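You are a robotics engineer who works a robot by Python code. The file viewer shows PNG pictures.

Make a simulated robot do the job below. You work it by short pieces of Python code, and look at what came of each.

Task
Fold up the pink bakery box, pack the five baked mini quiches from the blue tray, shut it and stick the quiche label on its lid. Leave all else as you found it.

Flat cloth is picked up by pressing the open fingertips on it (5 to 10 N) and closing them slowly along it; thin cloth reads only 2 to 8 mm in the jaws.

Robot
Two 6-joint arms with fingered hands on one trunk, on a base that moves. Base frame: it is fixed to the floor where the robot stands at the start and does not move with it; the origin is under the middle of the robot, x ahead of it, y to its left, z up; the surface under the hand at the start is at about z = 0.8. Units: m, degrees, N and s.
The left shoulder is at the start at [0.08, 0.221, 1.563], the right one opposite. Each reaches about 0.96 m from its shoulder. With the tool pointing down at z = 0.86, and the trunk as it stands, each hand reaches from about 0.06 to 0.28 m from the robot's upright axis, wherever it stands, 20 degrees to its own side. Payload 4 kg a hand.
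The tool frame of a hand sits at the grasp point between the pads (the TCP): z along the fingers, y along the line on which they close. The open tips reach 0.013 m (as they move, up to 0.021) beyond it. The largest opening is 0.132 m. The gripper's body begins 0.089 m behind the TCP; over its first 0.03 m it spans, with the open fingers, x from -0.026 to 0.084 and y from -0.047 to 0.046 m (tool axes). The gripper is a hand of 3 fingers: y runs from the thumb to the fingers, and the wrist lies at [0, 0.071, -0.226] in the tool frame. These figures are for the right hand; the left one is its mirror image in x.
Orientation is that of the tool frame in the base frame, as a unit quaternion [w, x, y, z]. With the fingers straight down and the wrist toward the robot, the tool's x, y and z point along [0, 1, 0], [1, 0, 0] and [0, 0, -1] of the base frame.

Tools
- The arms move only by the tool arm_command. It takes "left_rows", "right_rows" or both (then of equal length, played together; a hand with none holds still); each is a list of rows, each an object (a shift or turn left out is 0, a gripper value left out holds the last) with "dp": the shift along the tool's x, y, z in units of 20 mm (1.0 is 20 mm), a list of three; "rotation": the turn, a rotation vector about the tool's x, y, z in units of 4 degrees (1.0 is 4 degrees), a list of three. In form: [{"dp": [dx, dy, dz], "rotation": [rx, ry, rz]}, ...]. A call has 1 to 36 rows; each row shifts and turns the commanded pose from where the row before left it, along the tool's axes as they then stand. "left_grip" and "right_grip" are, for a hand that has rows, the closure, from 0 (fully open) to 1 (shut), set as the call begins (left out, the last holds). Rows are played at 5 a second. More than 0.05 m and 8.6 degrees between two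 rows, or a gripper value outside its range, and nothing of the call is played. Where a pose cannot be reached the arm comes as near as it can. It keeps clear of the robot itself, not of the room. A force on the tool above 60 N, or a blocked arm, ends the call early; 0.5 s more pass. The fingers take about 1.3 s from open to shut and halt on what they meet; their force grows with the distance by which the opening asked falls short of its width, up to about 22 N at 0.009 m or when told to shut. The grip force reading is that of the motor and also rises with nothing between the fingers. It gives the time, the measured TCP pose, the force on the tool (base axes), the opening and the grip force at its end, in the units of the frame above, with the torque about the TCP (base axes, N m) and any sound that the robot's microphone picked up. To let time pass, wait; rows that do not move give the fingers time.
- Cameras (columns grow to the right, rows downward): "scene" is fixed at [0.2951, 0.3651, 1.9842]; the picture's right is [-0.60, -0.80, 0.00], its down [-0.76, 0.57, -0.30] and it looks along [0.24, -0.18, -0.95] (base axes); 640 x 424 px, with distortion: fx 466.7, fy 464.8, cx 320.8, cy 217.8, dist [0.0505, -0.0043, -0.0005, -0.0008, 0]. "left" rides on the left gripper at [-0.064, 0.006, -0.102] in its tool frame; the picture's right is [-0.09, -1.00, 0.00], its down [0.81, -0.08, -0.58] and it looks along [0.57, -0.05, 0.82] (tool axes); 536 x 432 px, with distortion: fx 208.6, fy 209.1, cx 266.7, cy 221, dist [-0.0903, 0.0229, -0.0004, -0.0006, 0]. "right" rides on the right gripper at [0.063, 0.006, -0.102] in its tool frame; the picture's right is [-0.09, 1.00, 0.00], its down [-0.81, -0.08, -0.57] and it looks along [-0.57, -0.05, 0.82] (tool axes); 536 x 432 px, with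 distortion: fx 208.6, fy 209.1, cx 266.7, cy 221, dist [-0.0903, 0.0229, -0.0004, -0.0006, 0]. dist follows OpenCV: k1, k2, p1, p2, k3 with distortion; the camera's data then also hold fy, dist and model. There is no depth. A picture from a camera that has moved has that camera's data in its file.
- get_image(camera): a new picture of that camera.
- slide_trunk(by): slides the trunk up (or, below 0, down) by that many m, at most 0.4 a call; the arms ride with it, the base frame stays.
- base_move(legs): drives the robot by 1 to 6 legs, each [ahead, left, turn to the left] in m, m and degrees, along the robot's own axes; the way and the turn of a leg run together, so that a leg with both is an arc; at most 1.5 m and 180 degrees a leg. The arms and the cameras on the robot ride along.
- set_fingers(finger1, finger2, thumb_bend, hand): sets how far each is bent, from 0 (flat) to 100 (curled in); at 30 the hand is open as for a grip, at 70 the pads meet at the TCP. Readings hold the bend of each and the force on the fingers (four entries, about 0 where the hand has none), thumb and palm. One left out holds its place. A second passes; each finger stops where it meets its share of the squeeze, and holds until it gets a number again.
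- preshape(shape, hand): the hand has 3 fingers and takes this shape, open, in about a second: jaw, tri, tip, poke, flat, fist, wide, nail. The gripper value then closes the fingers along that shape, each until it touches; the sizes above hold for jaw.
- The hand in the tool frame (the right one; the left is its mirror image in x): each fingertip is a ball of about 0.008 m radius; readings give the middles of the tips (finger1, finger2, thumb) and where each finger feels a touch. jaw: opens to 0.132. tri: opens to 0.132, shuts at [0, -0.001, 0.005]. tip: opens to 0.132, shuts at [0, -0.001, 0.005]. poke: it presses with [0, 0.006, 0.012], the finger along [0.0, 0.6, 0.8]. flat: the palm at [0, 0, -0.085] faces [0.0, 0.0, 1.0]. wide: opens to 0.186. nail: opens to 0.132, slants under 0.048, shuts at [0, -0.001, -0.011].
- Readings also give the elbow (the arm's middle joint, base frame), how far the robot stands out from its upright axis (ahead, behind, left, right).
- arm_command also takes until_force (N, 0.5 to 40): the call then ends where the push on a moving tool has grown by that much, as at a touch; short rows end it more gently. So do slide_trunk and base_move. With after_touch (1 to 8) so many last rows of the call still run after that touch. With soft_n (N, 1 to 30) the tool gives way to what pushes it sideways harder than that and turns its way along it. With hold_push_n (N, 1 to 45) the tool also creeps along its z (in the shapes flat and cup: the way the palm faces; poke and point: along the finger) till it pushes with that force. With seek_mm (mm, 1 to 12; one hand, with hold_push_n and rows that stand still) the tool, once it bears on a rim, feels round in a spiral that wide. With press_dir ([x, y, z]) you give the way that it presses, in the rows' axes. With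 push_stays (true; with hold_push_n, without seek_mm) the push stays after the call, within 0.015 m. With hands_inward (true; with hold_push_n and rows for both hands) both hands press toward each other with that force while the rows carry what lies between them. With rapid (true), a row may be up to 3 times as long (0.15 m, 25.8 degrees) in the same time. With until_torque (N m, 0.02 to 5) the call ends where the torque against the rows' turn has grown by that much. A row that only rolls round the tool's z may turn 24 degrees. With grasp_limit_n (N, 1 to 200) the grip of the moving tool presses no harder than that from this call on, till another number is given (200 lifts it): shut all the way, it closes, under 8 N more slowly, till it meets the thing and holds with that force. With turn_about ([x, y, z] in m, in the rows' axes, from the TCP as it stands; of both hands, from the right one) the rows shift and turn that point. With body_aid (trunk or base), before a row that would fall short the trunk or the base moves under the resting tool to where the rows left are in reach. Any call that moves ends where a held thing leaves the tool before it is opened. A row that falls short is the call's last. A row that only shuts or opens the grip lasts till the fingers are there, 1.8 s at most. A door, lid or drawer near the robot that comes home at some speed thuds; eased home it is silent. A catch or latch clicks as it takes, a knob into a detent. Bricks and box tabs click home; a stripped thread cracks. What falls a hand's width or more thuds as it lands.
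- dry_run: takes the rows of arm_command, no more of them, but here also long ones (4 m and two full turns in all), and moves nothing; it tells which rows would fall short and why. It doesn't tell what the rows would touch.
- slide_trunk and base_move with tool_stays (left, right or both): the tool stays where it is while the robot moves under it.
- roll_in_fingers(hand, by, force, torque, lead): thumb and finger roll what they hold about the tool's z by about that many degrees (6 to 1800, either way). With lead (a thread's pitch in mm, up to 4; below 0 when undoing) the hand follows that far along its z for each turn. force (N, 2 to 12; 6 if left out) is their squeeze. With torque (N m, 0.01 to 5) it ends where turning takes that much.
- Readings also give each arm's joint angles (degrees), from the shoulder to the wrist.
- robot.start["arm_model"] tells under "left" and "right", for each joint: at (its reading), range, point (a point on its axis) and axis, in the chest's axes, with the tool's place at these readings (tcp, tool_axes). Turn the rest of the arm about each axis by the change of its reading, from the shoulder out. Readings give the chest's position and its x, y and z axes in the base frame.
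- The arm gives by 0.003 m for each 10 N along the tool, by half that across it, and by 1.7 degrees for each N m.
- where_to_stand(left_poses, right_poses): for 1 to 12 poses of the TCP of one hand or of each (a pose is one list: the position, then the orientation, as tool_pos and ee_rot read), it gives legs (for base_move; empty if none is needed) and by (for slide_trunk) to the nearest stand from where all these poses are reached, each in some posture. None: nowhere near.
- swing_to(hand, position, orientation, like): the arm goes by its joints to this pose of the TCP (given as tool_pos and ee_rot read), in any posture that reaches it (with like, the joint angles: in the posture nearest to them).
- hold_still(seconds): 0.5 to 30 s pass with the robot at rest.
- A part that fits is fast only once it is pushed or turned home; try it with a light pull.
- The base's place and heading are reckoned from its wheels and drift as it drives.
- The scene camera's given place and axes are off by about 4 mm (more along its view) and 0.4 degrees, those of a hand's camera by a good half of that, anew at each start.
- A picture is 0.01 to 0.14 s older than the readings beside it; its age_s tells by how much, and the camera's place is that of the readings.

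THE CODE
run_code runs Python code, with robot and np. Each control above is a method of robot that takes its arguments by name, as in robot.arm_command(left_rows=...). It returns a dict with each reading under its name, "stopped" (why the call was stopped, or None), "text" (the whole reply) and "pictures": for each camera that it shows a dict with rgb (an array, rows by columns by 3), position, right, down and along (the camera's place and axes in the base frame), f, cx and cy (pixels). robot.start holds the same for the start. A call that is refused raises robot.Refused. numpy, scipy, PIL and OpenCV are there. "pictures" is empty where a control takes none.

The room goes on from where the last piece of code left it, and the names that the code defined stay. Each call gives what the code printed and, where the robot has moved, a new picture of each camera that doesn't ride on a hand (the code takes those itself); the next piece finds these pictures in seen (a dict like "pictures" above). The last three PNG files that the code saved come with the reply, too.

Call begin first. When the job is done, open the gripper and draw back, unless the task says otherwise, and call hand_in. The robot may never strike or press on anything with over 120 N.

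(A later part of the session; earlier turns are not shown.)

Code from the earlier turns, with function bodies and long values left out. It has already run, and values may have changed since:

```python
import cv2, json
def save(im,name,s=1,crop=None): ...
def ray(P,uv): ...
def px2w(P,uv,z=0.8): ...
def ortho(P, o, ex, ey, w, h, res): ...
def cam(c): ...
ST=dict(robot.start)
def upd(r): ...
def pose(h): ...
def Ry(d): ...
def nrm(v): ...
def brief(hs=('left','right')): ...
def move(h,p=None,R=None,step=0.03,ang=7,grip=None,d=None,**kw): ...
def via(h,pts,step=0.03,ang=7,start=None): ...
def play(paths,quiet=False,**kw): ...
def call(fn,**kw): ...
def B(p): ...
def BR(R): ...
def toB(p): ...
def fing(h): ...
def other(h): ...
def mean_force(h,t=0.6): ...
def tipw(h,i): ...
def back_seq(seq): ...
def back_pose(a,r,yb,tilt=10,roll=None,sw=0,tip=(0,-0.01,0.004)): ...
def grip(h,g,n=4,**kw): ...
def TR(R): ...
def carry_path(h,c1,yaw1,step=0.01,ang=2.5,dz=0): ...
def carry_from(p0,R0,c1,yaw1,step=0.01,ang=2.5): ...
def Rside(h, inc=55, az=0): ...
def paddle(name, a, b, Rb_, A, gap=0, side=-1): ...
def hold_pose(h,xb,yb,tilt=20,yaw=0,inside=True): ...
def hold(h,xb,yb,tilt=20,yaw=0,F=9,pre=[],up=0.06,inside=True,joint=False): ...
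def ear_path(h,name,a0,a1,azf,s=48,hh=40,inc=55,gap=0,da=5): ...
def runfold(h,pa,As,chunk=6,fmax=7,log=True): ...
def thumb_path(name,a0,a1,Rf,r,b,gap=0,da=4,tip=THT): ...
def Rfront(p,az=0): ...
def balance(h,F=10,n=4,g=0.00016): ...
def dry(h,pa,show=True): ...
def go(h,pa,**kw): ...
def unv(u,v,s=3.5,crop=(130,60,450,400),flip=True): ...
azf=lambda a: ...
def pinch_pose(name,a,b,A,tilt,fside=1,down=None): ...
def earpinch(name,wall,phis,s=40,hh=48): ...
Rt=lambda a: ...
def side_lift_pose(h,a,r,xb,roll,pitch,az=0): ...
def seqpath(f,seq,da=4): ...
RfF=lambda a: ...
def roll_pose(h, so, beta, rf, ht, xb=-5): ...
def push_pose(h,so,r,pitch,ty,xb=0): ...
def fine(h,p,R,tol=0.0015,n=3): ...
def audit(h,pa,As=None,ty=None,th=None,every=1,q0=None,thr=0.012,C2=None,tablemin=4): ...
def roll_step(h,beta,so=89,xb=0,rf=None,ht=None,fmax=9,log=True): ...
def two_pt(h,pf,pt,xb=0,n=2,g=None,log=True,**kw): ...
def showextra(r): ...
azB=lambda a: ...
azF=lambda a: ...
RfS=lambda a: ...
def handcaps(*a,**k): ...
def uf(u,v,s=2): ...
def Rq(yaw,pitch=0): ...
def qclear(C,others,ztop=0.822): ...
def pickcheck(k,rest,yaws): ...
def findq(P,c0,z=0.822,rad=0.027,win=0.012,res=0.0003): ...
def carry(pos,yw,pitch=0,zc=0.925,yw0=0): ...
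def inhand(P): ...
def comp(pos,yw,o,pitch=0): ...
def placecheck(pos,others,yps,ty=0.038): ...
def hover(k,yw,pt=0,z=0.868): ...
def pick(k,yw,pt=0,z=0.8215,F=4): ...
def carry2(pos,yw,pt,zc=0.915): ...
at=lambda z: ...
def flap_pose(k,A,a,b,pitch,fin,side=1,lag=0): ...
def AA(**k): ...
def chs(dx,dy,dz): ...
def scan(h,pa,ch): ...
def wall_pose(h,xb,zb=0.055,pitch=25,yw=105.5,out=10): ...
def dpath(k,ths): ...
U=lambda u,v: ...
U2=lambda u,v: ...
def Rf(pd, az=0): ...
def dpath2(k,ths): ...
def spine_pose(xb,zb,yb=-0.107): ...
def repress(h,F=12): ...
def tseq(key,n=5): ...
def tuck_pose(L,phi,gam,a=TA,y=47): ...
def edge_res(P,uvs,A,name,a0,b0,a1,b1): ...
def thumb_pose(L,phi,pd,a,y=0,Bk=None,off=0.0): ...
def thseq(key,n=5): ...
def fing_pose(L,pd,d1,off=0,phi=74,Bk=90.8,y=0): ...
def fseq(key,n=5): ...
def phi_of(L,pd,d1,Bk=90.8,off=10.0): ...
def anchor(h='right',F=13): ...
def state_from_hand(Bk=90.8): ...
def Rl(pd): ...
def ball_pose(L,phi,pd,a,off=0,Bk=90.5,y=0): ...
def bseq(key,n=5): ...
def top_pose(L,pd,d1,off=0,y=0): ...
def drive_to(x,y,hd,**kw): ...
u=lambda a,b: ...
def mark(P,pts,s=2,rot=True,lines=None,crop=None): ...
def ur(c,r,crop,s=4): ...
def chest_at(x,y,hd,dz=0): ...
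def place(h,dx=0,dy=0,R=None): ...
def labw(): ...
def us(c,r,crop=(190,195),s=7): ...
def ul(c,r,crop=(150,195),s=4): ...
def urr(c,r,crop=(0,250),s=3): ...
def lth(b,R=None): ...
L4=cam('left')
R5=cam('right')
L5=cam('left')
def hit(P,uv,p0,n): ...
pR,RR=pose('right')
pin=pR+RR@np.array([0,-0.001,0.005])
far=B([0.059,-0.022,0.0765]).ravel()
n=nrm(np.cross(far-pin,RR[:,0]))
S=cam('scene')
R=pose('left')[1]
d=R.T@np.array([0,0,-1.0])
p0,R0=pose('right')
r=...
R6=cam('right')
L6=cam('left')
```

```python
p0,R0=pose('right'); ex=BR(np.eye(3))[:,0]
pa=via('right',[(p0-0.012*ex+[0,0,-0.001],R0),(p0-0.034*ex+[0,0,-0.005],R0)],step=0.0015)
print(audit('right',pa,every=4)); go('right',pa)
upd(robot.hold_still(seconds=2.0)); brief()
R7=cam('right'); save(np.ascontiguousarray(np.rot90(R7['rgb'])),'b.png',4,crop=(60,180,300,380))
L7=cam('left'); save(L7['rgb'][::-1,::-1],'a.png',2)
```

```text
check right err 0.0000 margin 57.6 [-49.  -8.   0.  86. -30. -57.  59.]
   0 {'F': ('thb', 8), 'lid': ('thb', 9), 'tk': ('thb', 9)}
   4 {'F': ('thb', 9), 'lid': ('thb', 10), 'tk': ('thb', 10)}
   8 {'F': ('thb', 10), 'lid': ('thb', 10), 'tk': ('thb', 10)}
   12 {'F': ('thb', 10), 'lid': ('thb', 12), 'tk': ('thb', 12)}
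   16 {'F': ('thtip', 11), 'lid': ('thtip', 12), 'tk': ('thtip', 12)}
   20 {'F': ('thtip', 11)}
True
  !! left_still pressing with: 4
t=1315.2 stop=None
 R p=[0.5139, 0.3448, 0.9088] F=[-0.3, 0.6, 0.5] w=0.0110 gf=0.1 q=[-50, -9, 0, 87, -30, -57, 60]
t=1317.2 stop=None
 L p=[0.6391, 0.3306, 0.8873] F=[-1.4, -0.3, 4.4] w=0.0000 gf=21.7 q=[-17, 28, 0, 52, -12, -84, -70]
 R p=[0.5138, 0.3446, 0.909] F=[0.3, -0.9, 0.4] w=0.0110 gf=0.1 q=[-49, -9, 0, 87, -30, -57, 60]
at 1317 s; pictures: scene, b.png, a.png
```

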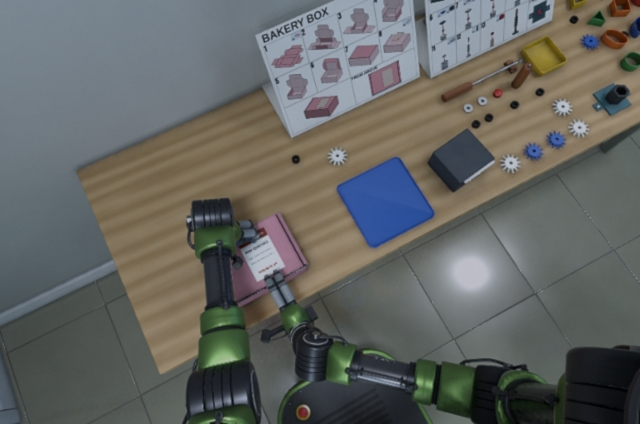

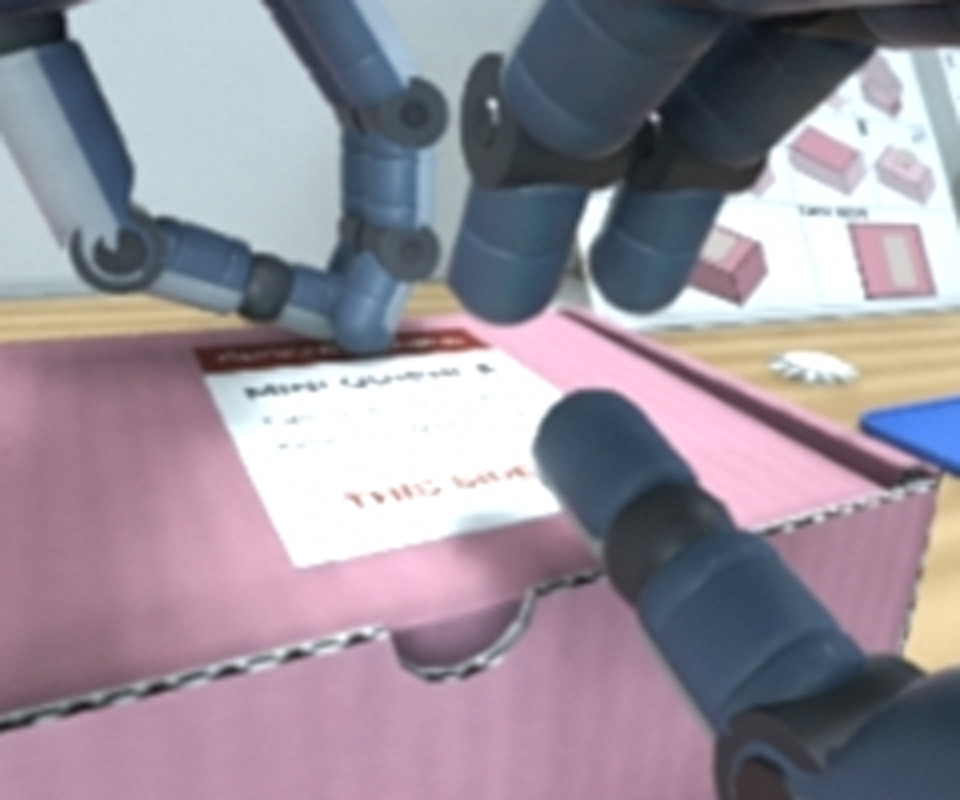

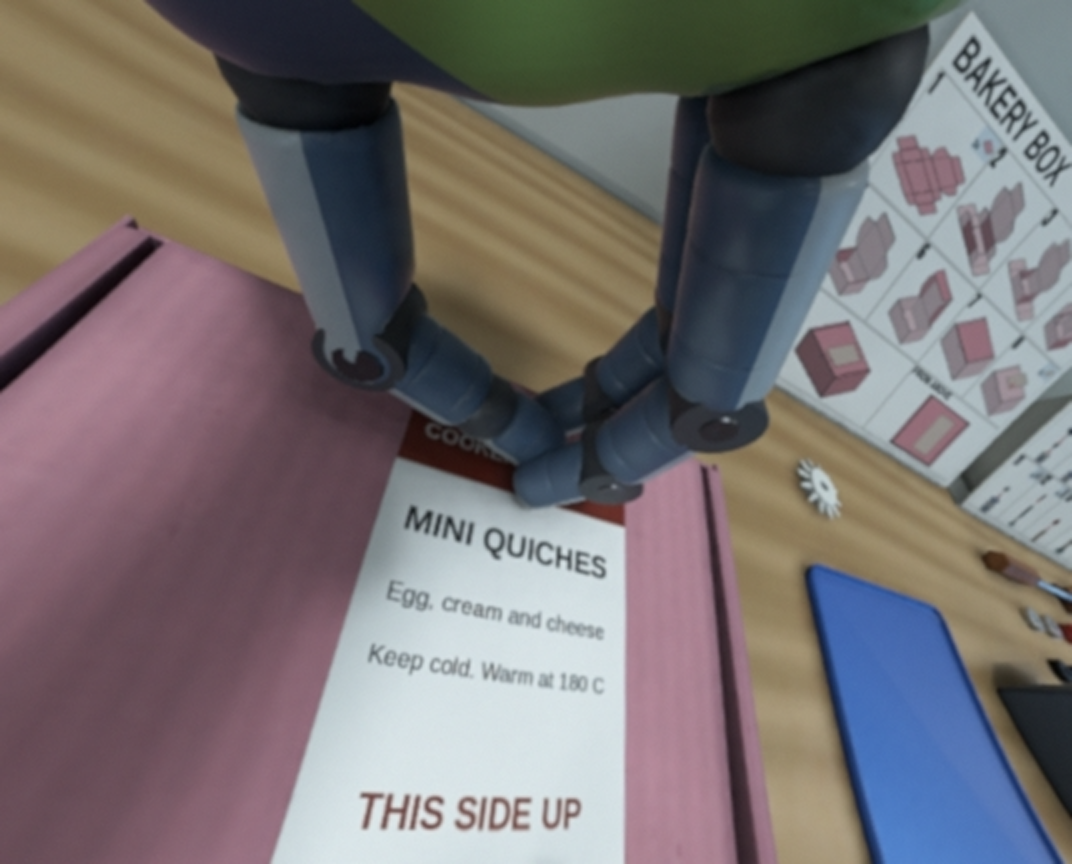

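```python
p0,R0=pose('right')
pa=via('right',[(p0-0.05*ex+[0,0,0.02],R0),(B([-0.14,-0.12,0.16]).ravel(),Rf(25,10))]); print(audit('right',pa)); go('right',pa)
pa=via('left',[(pose('left')[0]+[0,0,0.03],None),(B([-0.03,0.0,0.19]).ravel(),BR(Ry(-10)@Rside('left',20)))],step=0.012); print(audit('left',pa)); go('left',pa)
R8=cam('right'); L8=cam('left')
def boxview(P,z=0.075,res=0.0003):
    o=B([0.10,0.13,z]).ravel(); Rb=BR(np.eye(3))
    return ortho(P,o,-Rb[:,1],-Rb[:,0],0.26,0.20,res)
save(boxview(L8),'a.png'); save(boxview(R8),'b.png'); save(L8['rgb'][::-1,::-1],'c.png',2)
```

```text
check right err 0.0000 margin 32.2 [-32. -28.   0. 115. -10. -64.  23.]
True
  !! left_still pressing with: 4
t=1319.0 stop=None
 R p=[0.437, 0.256, 0.9567] F=[-0.3, 0.5, -0.1] w=0.0110 gf=0.2 q=[-32, -29, 0, 115, -10, -62, 24]
check left err 0.0002 margin 10.6 [ -23.    9.    0.   97.  -23. -104.  -70.]
   0 {'lid': ('thtip', 11)}
True
t=1322.9 stop=None
 L p=[0.5616, 0.3621, 0.9865] F=[0.5, -0.3, -0.1] w=0.0000 gf=21.8 q=[-23, 9, 0, 97, -23, -104, -70]
at 1323 s; pictures: scene, a.png, b.png, c.png
```

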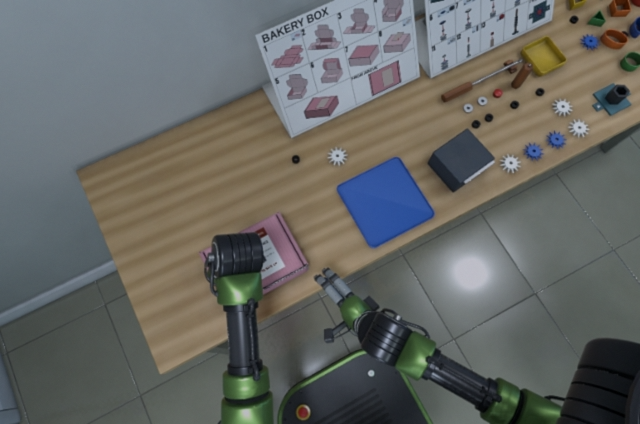

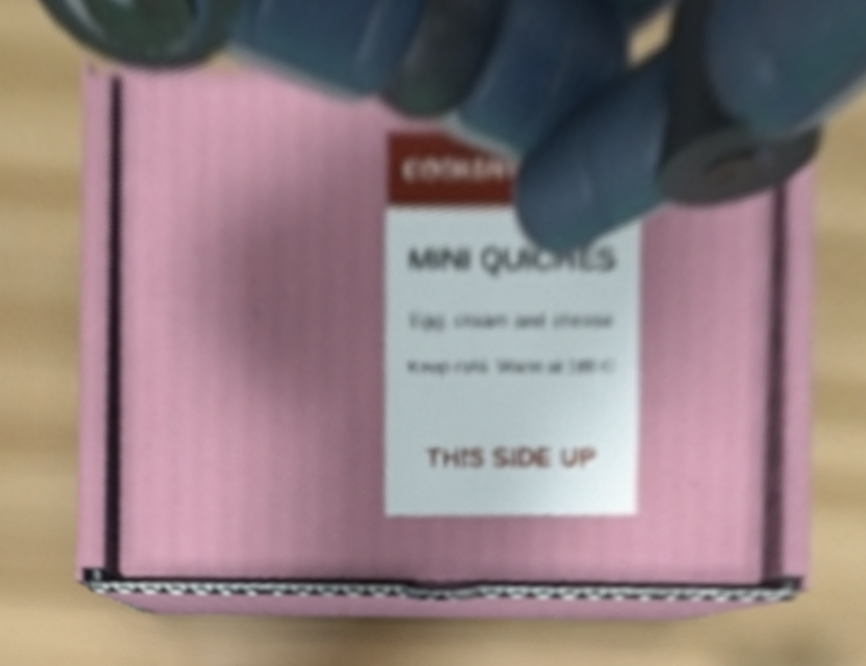

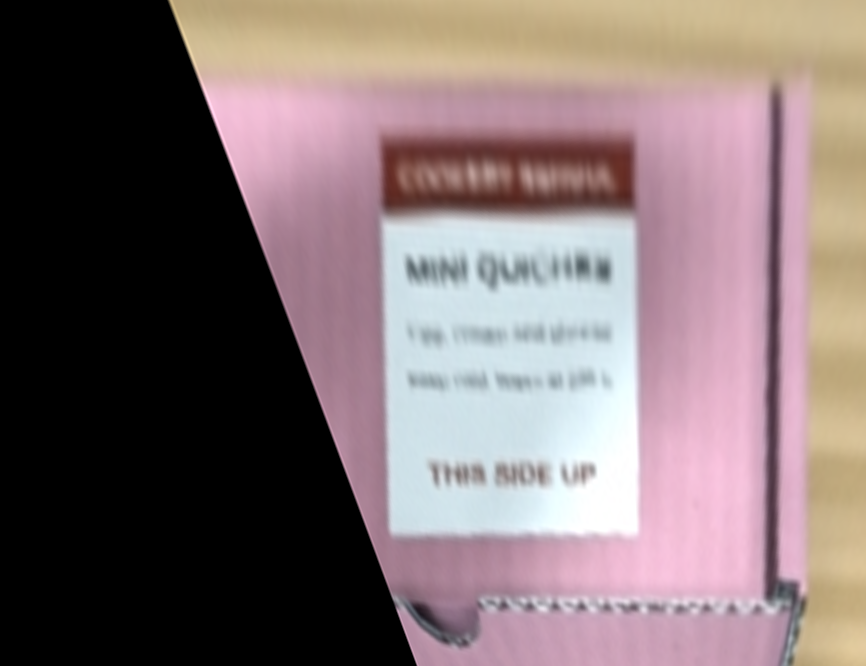

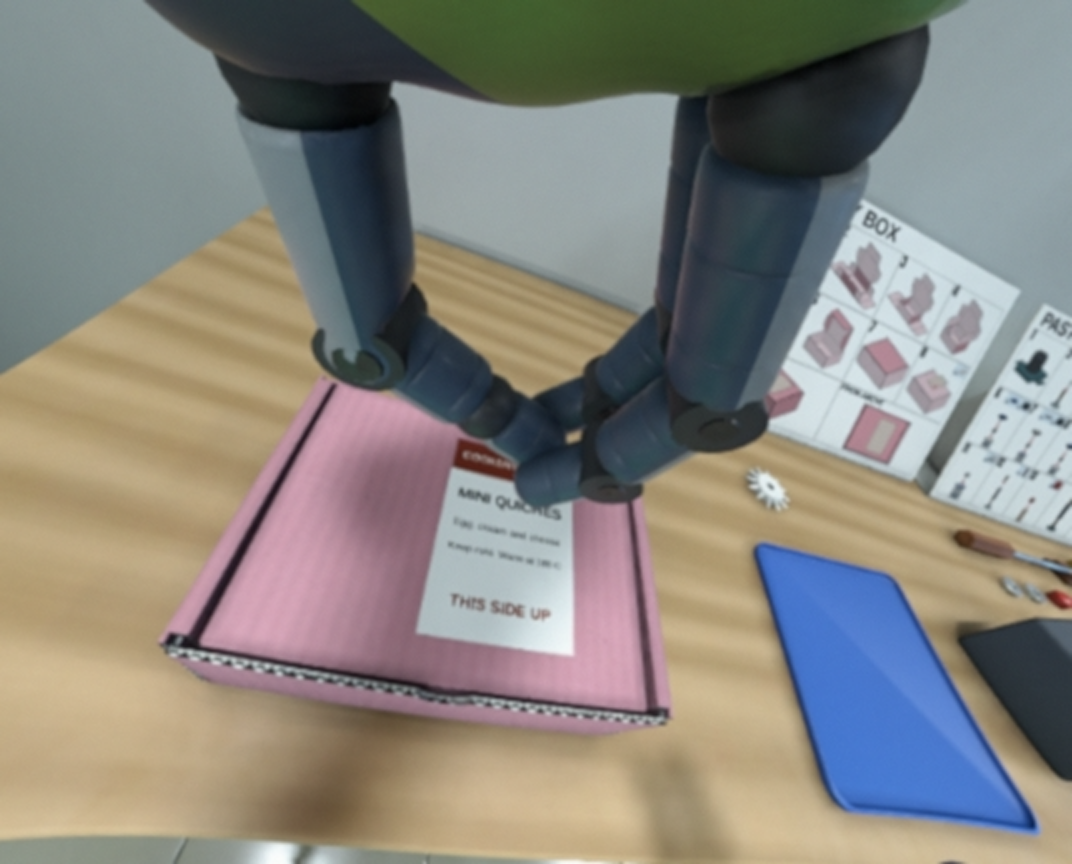

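```python
RL=BR(Rside('left',28,0))
def dab(x,y,F=8,n=7):
    pa=via('left',[(lth([x,y,0.098]),RL)],step=0.02,ang=5)
    assert dry('left',pa); play({'left':pa},quiet=True)
    move('left',d=[0,0,-0.016],step=0.002,until_force=2.5,quiet=True)
    z0=toB(tipw('left',0))[2]
    d=pose('left')[1].T@np.array([0,0,-1.0])
    r=upd(robot.arm_command(left_rows=[{'dp':[0,0,0]}]*n,hold_push_n=F,press_dir=[float(v) for v in d])); showextra(r)
    f=mean_force('left',1.0)
    print((x,y),'z0 %.1f'%(z0*1000),np.round(toB(tipw('left',0))*1000,1),f)
    move('left',d=[0,0,0.014],step=0.004,quiet=True)
dab(0.0,-0.021)
L9=cam('left'); save(L9['rgb'][::-1,::-1],'c.png',2)
R9=cam('right'); save(np.ascontiguousarray(np.rot90(R9['rgb'])),'b.png',2)
```

```text
!! stopped in row 8 (left hand): the force on the tool changed by as much as was asked; the commanded pose now lies on the row's line, as far along as the tool got
(0.0, -0.021) z0 85.1 [ -9.8 -25.4  84. ] [-3.   0.1  6.4]
at 1331 s; pictures: scene, c.png, b.png
```

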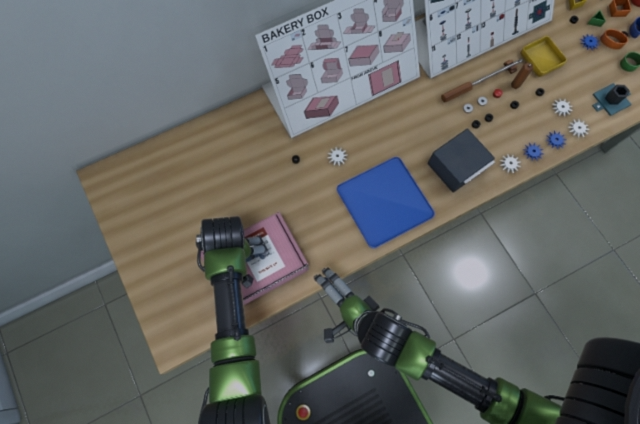

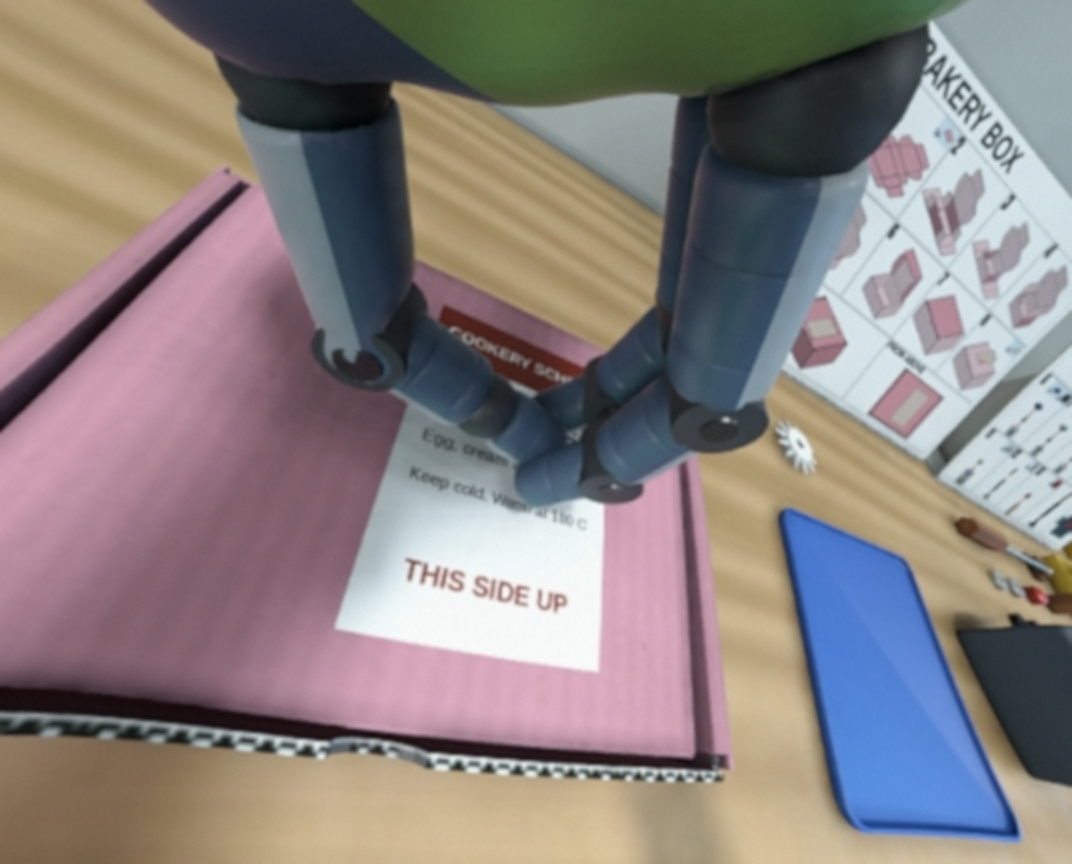

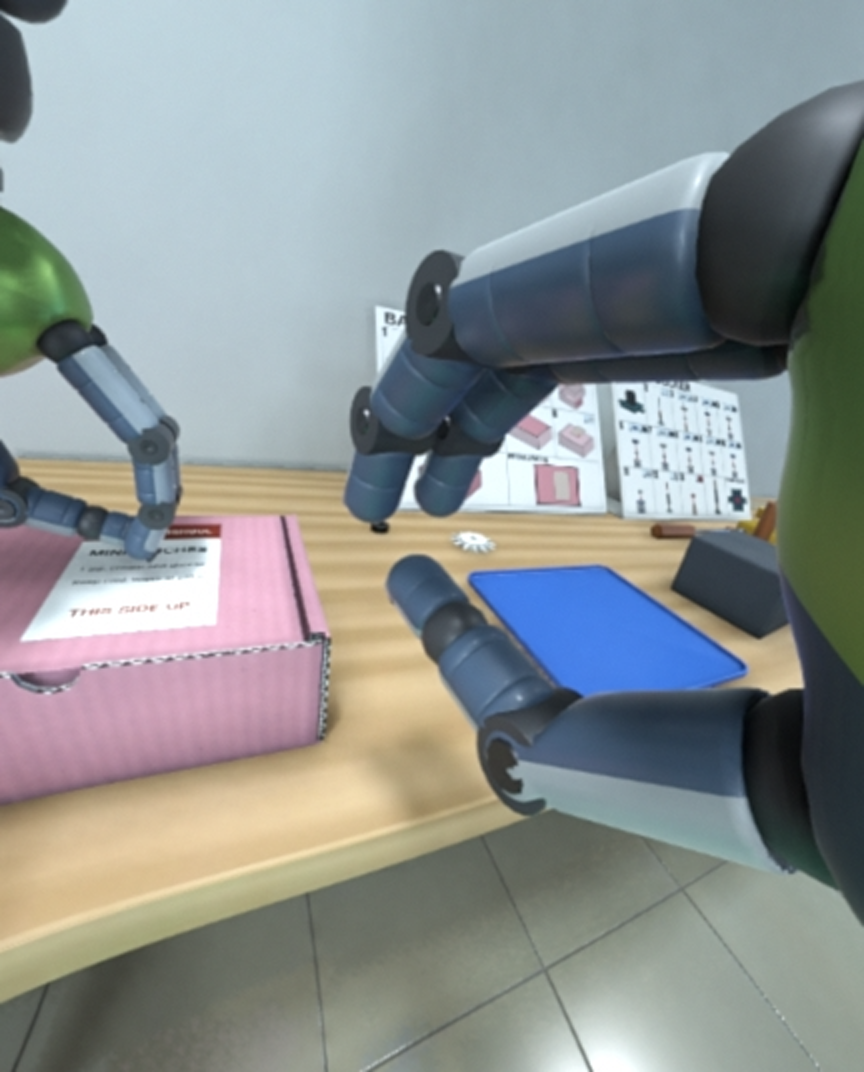

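```python
for (x,y) in [(0.040,-0.020),(0.040,0.008),(0.0,0.008),(-0.040,0.008),(-0.040,-0.020),(-0.040,-0.048),(0.0,-0.048),(0.040,-0.048),(0.018,-0.020),(-0.018,-0.020),(0,-0.020)]:
    dab(x,y,F=10,n=8)
L9=cam('left'); save(L9['rgb'][::-1,::-1],'c.png',2)
R9=cam('right'); save(np.ascontiguousarray(np.rot90(R9['rgb'])),'b.png',3,crop=(0,220,220,420))
```

```text
!! stopped in row 8 (left hand): the force on the tool changed by as much as was asked; the commanded pose now lies on the row's line, as far along as the tool got
(0.04, -0.02) z0 86.1 [ 29.2 -22.4  85.7] [-3.3  0.7  9.6]
  !! stopped in row 8 (left hand): the force on the tool changed by as much as was asked; the commanded pose now lies on the row's line, as far along as the tool got
(0.04, 0.008) z0 86.8 [28.2  3.5 83.6] [-3.   0.1  9.7]
  !! stopped in row 8 (left hand): the force on the tool changed by as much as was asked; the commanded pose now lies on the row's line, as far along as the tool got
(0.0, 0.008) z0 85.5 [-10.7   4.   84.1] [-1.3 -0.5 10.3]
(-0.04, 0.008) z0 83.2 [-50.9   1.7  82.1] [-3.1  0.1 10.5]
(-0.04, -0.02) z0 83.6 [-49.9 -25.3  82.9] [-2.7  0.6  8.9]
  !! stopped in row 8 (left hand): the force on the tool changed by as much as was asked; the commanded pose now lies on the row's line, as far along as the tool got
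(-0.04, -0.048) z0 84.0 [-50.4 -51.3  82.5] [-2.6  0.1 10.8]
(0.0, -0.048) z0 84.6 [-10.8 -52.   84.9] [-1.  -1.1  8.9]
  !! stopped in row 8 (left hand): the force on the tool changed by as much as was asked; the commanded pose now lies on the row's line, as far along as the tool got
(0.04, -0.048) z0 86.1 [ 28.2 -51.6  84.8] [-2.5  0.   8.9]
  !! stopped in row 8 (left hand): the force on the tool changed by as much as was asked; the commanded pose now lies on the row's line, as far along as the tool got
(0.018, -0.02) z0 84.7 [  4.7 -22.5  84.6] [-2.7  0.8 10.1]
  !! stopped in row 8 (left hand): the force on the tool changed by as much as was asked; the commanded pose now lies on the row's line, as far along as the tool got
(-0.018, -0.02) z0 84.3 [-30.3 -25.4  84.1] [-3.   0.   8.8]
  !! stopped in row 8 (left hand): the force on the tool changed by as much as was asked; the commanded pose now lies on the row's line, as far along as the tool got
(0, -0.02) z0 86.1 [ -9.7 -24.6  84.7] [-3.  -0.2  9. ]
at 1410 s; pictures: scene, c.png, b.png
```

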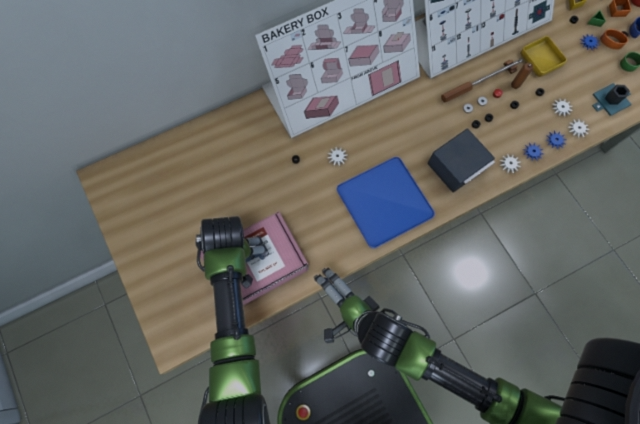

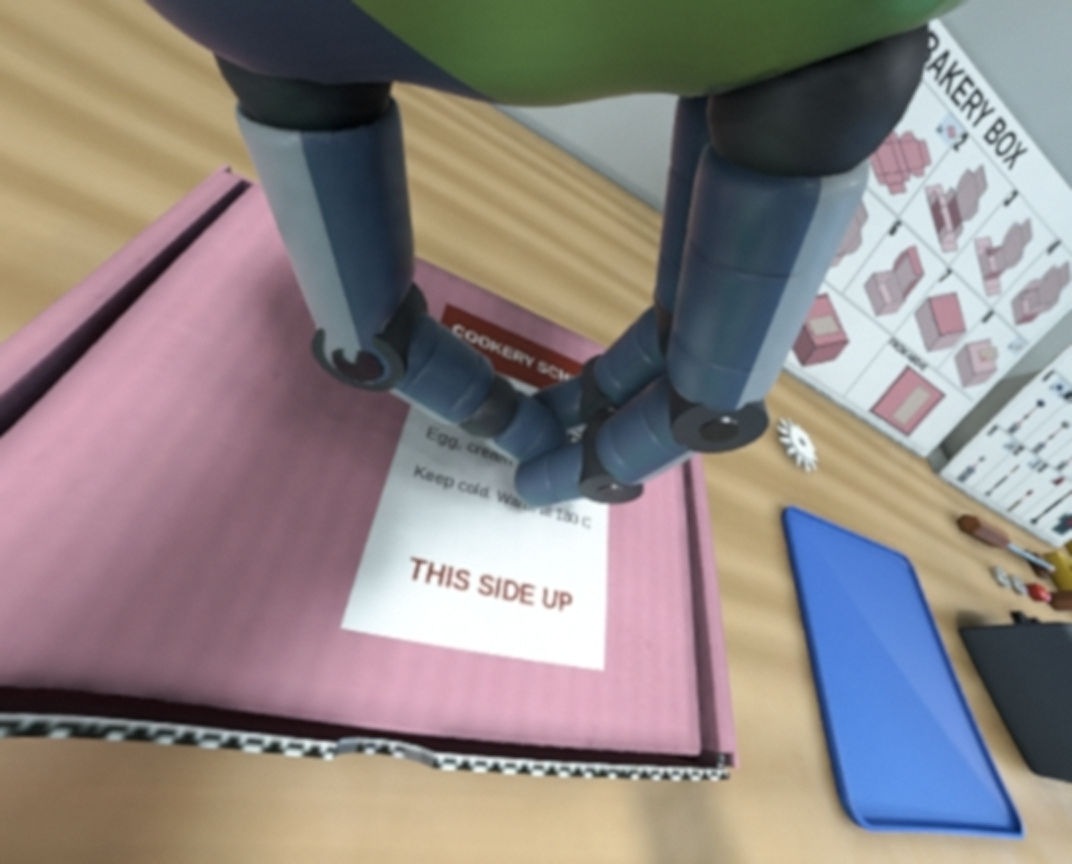

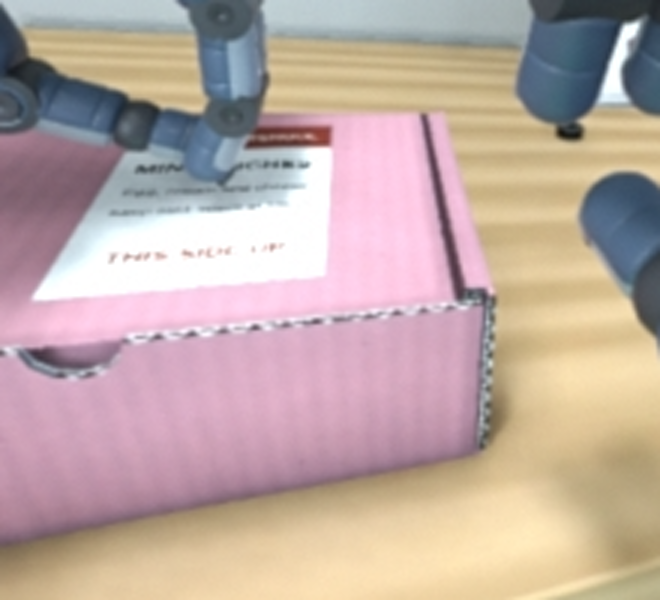

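```python
Ra=cam('right')
pa=via('left',[(lth([0.0,-0.020,0.094]),RL)]); play({'left':pa},quiet=True)
move('left',d=[0,0,-0.010],step=0.001,until_force=1.5,quiet=True)
Rt=pose('left')[1]; d=Rt.T@np.array([0,0,-1.0]); ey=BR(np.eye(3))[:,1]
dp=(Rt.T@(ey*0.0006))/0.02
r=upd(robot.arm_command(left_rows=[{'dp':[0,0,0]}]*6+[{'dp':[float(v) for v in dp]}]*10+[{'dp':[0,0,0]}]*2,hold_push_n=2,press_dir=[float(v) for v in d])); showextra(r); brief(['left']); print(toB(tipw('left',0))*1000)
move('left',d=[0,0,0.014],step=0.004,quiet=True)
Rb_=cam('right')
A_=boxview(Ra); B_=boxview(Rb_)
save(np.concatenate([A_[:,280:],B_[:,280:]],1),'b.png')
```

```text
!! stopped in row 10 (left hand): the force on the tool changed by as much as was asked; the commanded pose now lies on the row's line, as far along as the tool got
t=1417.8 stop=None
 L p=[0.5911, 0.3448, 0.8858] F=[0.5, -1.2, 0.4] w=0.0000 gf=21.7 q=[-18, 19, 0, 67, -11, -89, -71]
[-11.135  -16.629   84.9694]
at 1419 s; pictures: scene, b.png
```

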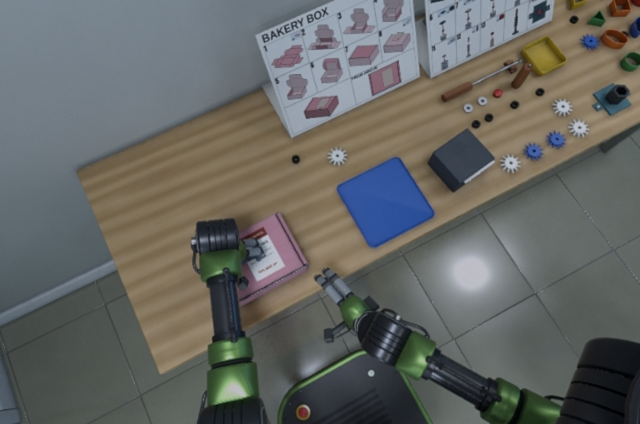

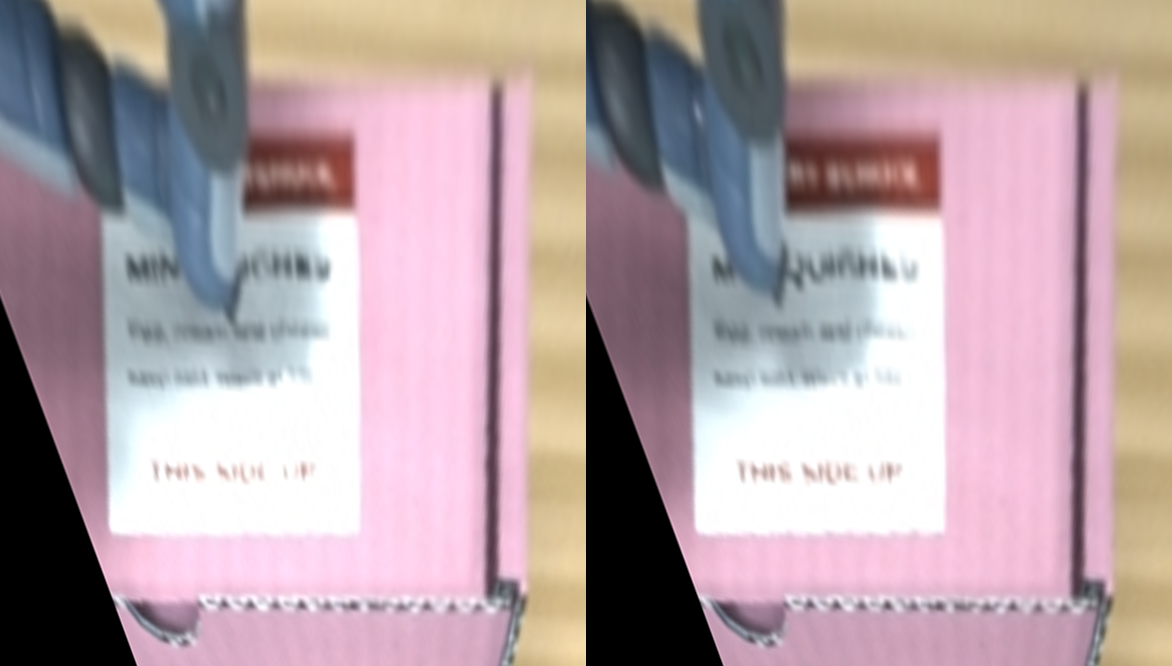

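```python
pa=via('left',[(pose('left')[0]+[0,0,0.05],None),(B([-0.07,0.02,0.20]).ravel(),BR(Ry(-20)@Rside('left',15)))],step=0.02); print(audit('left',pa)); go('left',pa)
pa=via('right',[(B([-0.17,-0.16,0.22]).ravel(),Rf(35,10))]); print(audit('right',pa)); go('right',pa)
grip('left',0.0,7); grip('right',0.0,7)
L9=cam('left'); save(L9['rgb'][::-1,::-1],'c.png',2); save(boxview(L9),'a.png')
R9=cam('right'); save(np.ascontiguousarray(np.rot90(R9['rgb'])),'b.png',2)
```

```text
check left err 0.0000 margin 13.2 [ -28.   -1.    0.  109.  -32. -102.  -65.]
True
t=1421.3 stop=None
 L p=[0.5259, 0.386, 1.0021] F=[0.2, -0.2, 0.5] w=0.0000 gf=21.7 q=[-29, -1, 0, 110, -32, -103, -64]
check right err 0.0000 margin 16.0 [-23. -31.   0. 131.  -3. -85.  12.]
True
t=1422.4 stop=None
 R p=[0.4013, 0.2209, 1.0206] F=[-1.2, 0.0, -0.3] w=0.0110 gf=0.1 q=[-22, -32, 0, 132, -3, -85, 11]
t=1424.6 stop=None
 L p=[0.5257, 0.3859, 1.002] F=[1.4, 0.2, 0.1] w=0.1315 gf=0.0 q=[-29, -1, 0, 110, -32, -103, -64]
left jaw [30.0, 30.0, 28.0] [[-0.0118, 0.0737, 0.005], [0.0117, 0.0739, 0.0057], [-0.0001, -0.0755, 0.0038]] forces [0.0, 0.0, 0.1, 0.1, 0.1, 0.0] w 0.1315
t=1427.2 stop=None
 R p=[0.4016, 0.2206, 1.0206] F=[0.1, 0.2, 0.3] w=0.1317 gf=0.0 q=[-22, -32, 0, 132, -3, -85, 11]
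right jaw [30.0, 30.0, 30.0] [[0.0113, 0.0737, 0.0054], [-0.0123, 0.0738, 0.0042], [-0.0007, -0.0745, 0.0044]] forces [0.1, 0.0, 0.0, 0.0, 0.0, 0.1] w 0.1317
at 1427 s; pictures: scene, c.png, a.png, b.png
```

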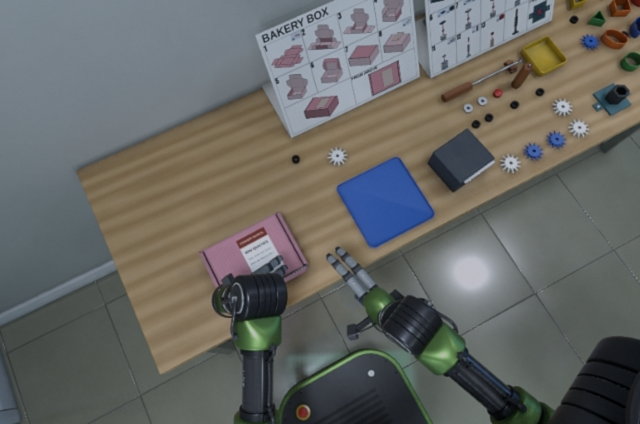

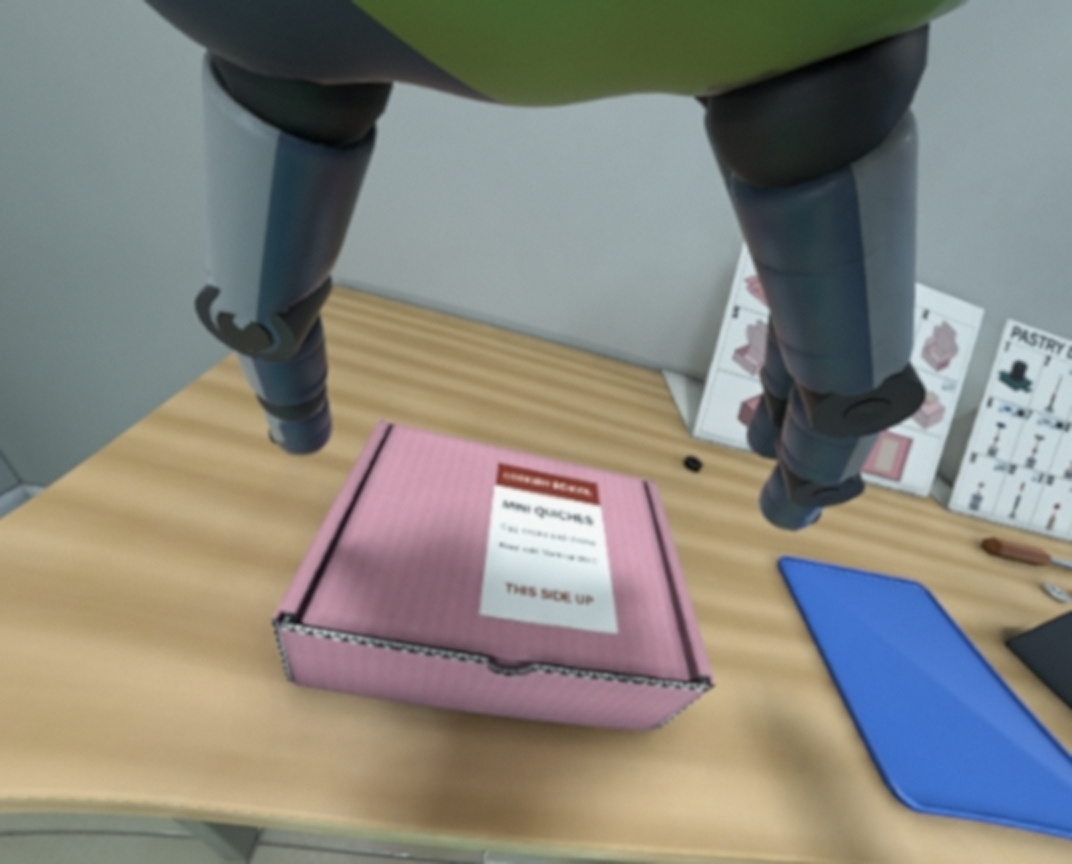

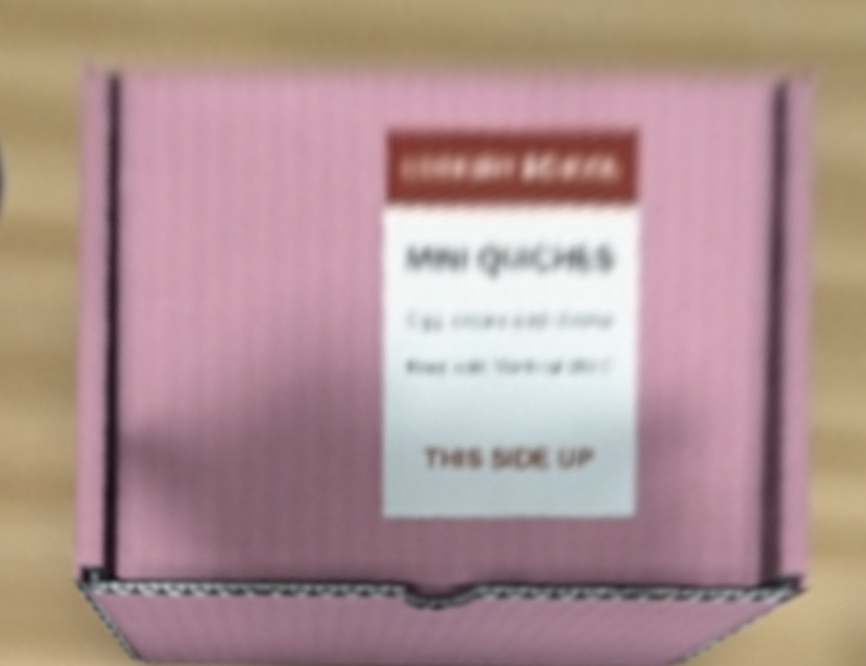

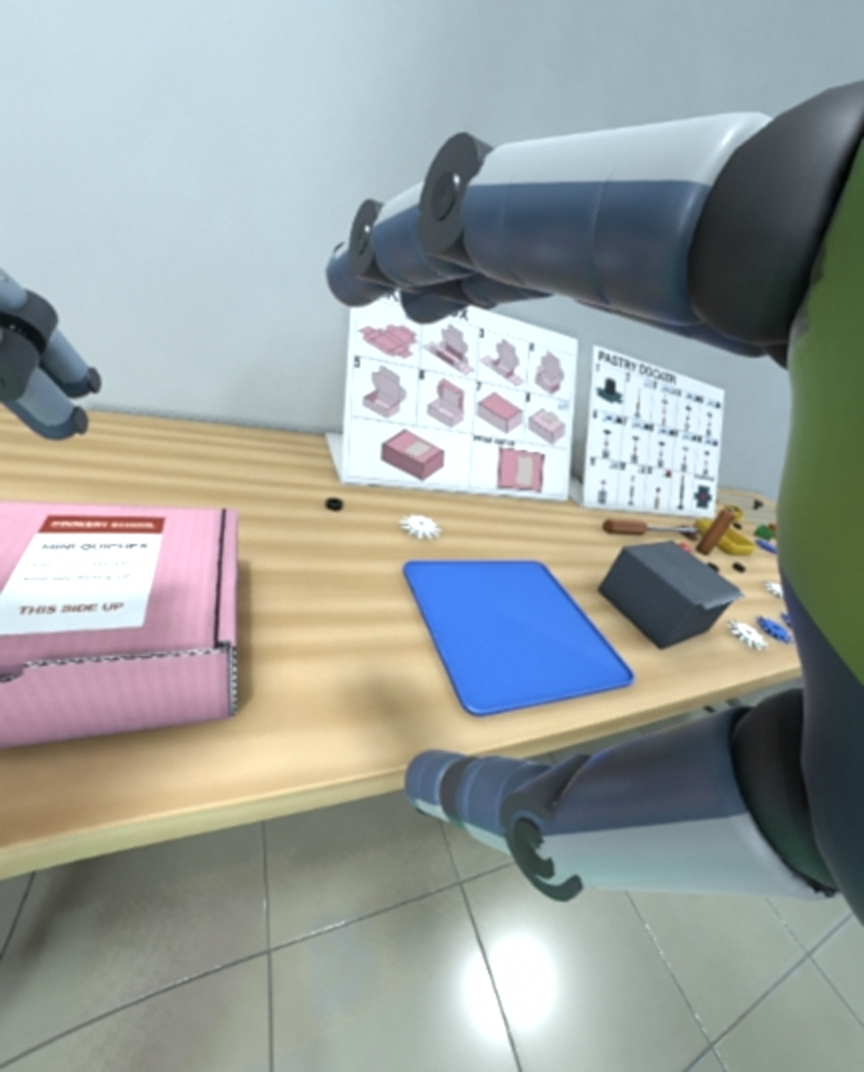

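```python
call('base_move',legs=[[-0.22,0,0]])
upd(robot.hold_still(seconds=5))
S=cam('scene'); S0=robot.start['pictures']['scene']
save(S['rgb'],'a.png',2); save(S0['rgb'],'b.png',2)
g0=cv2.cvtColor(S0['rgb'],cv2.COLOR_RGB2GRAY); g1=cv2.cvtColor(S['rgb'],cv2.COLOR_RGB2GRAY)
save(np.dstack([g0,g1,g1]),'c.png',2)
```

```text
t=1429.4 stop=None
 L p=[0.3061, 0.421, 1.0034] F=[-0.3, 0.3, 1.0] w=0.1315 gf=0.1 q=[-29, -2, 0, 110, -32, -102, -64]
 R p=[0.1824, 0.2536, 1.0217] F=[-0.6, 0.0, 0.5] w=0.1317 gf=0.0 q=[-22, -32, 0, 132, -3, -85, 11]
 base [-0.1741, 0.4373, -8.6] chest [-0.1779, 0.4372, 1.5275]
at 1434 s; pictures: scene, a.png, b.png, c.png
```

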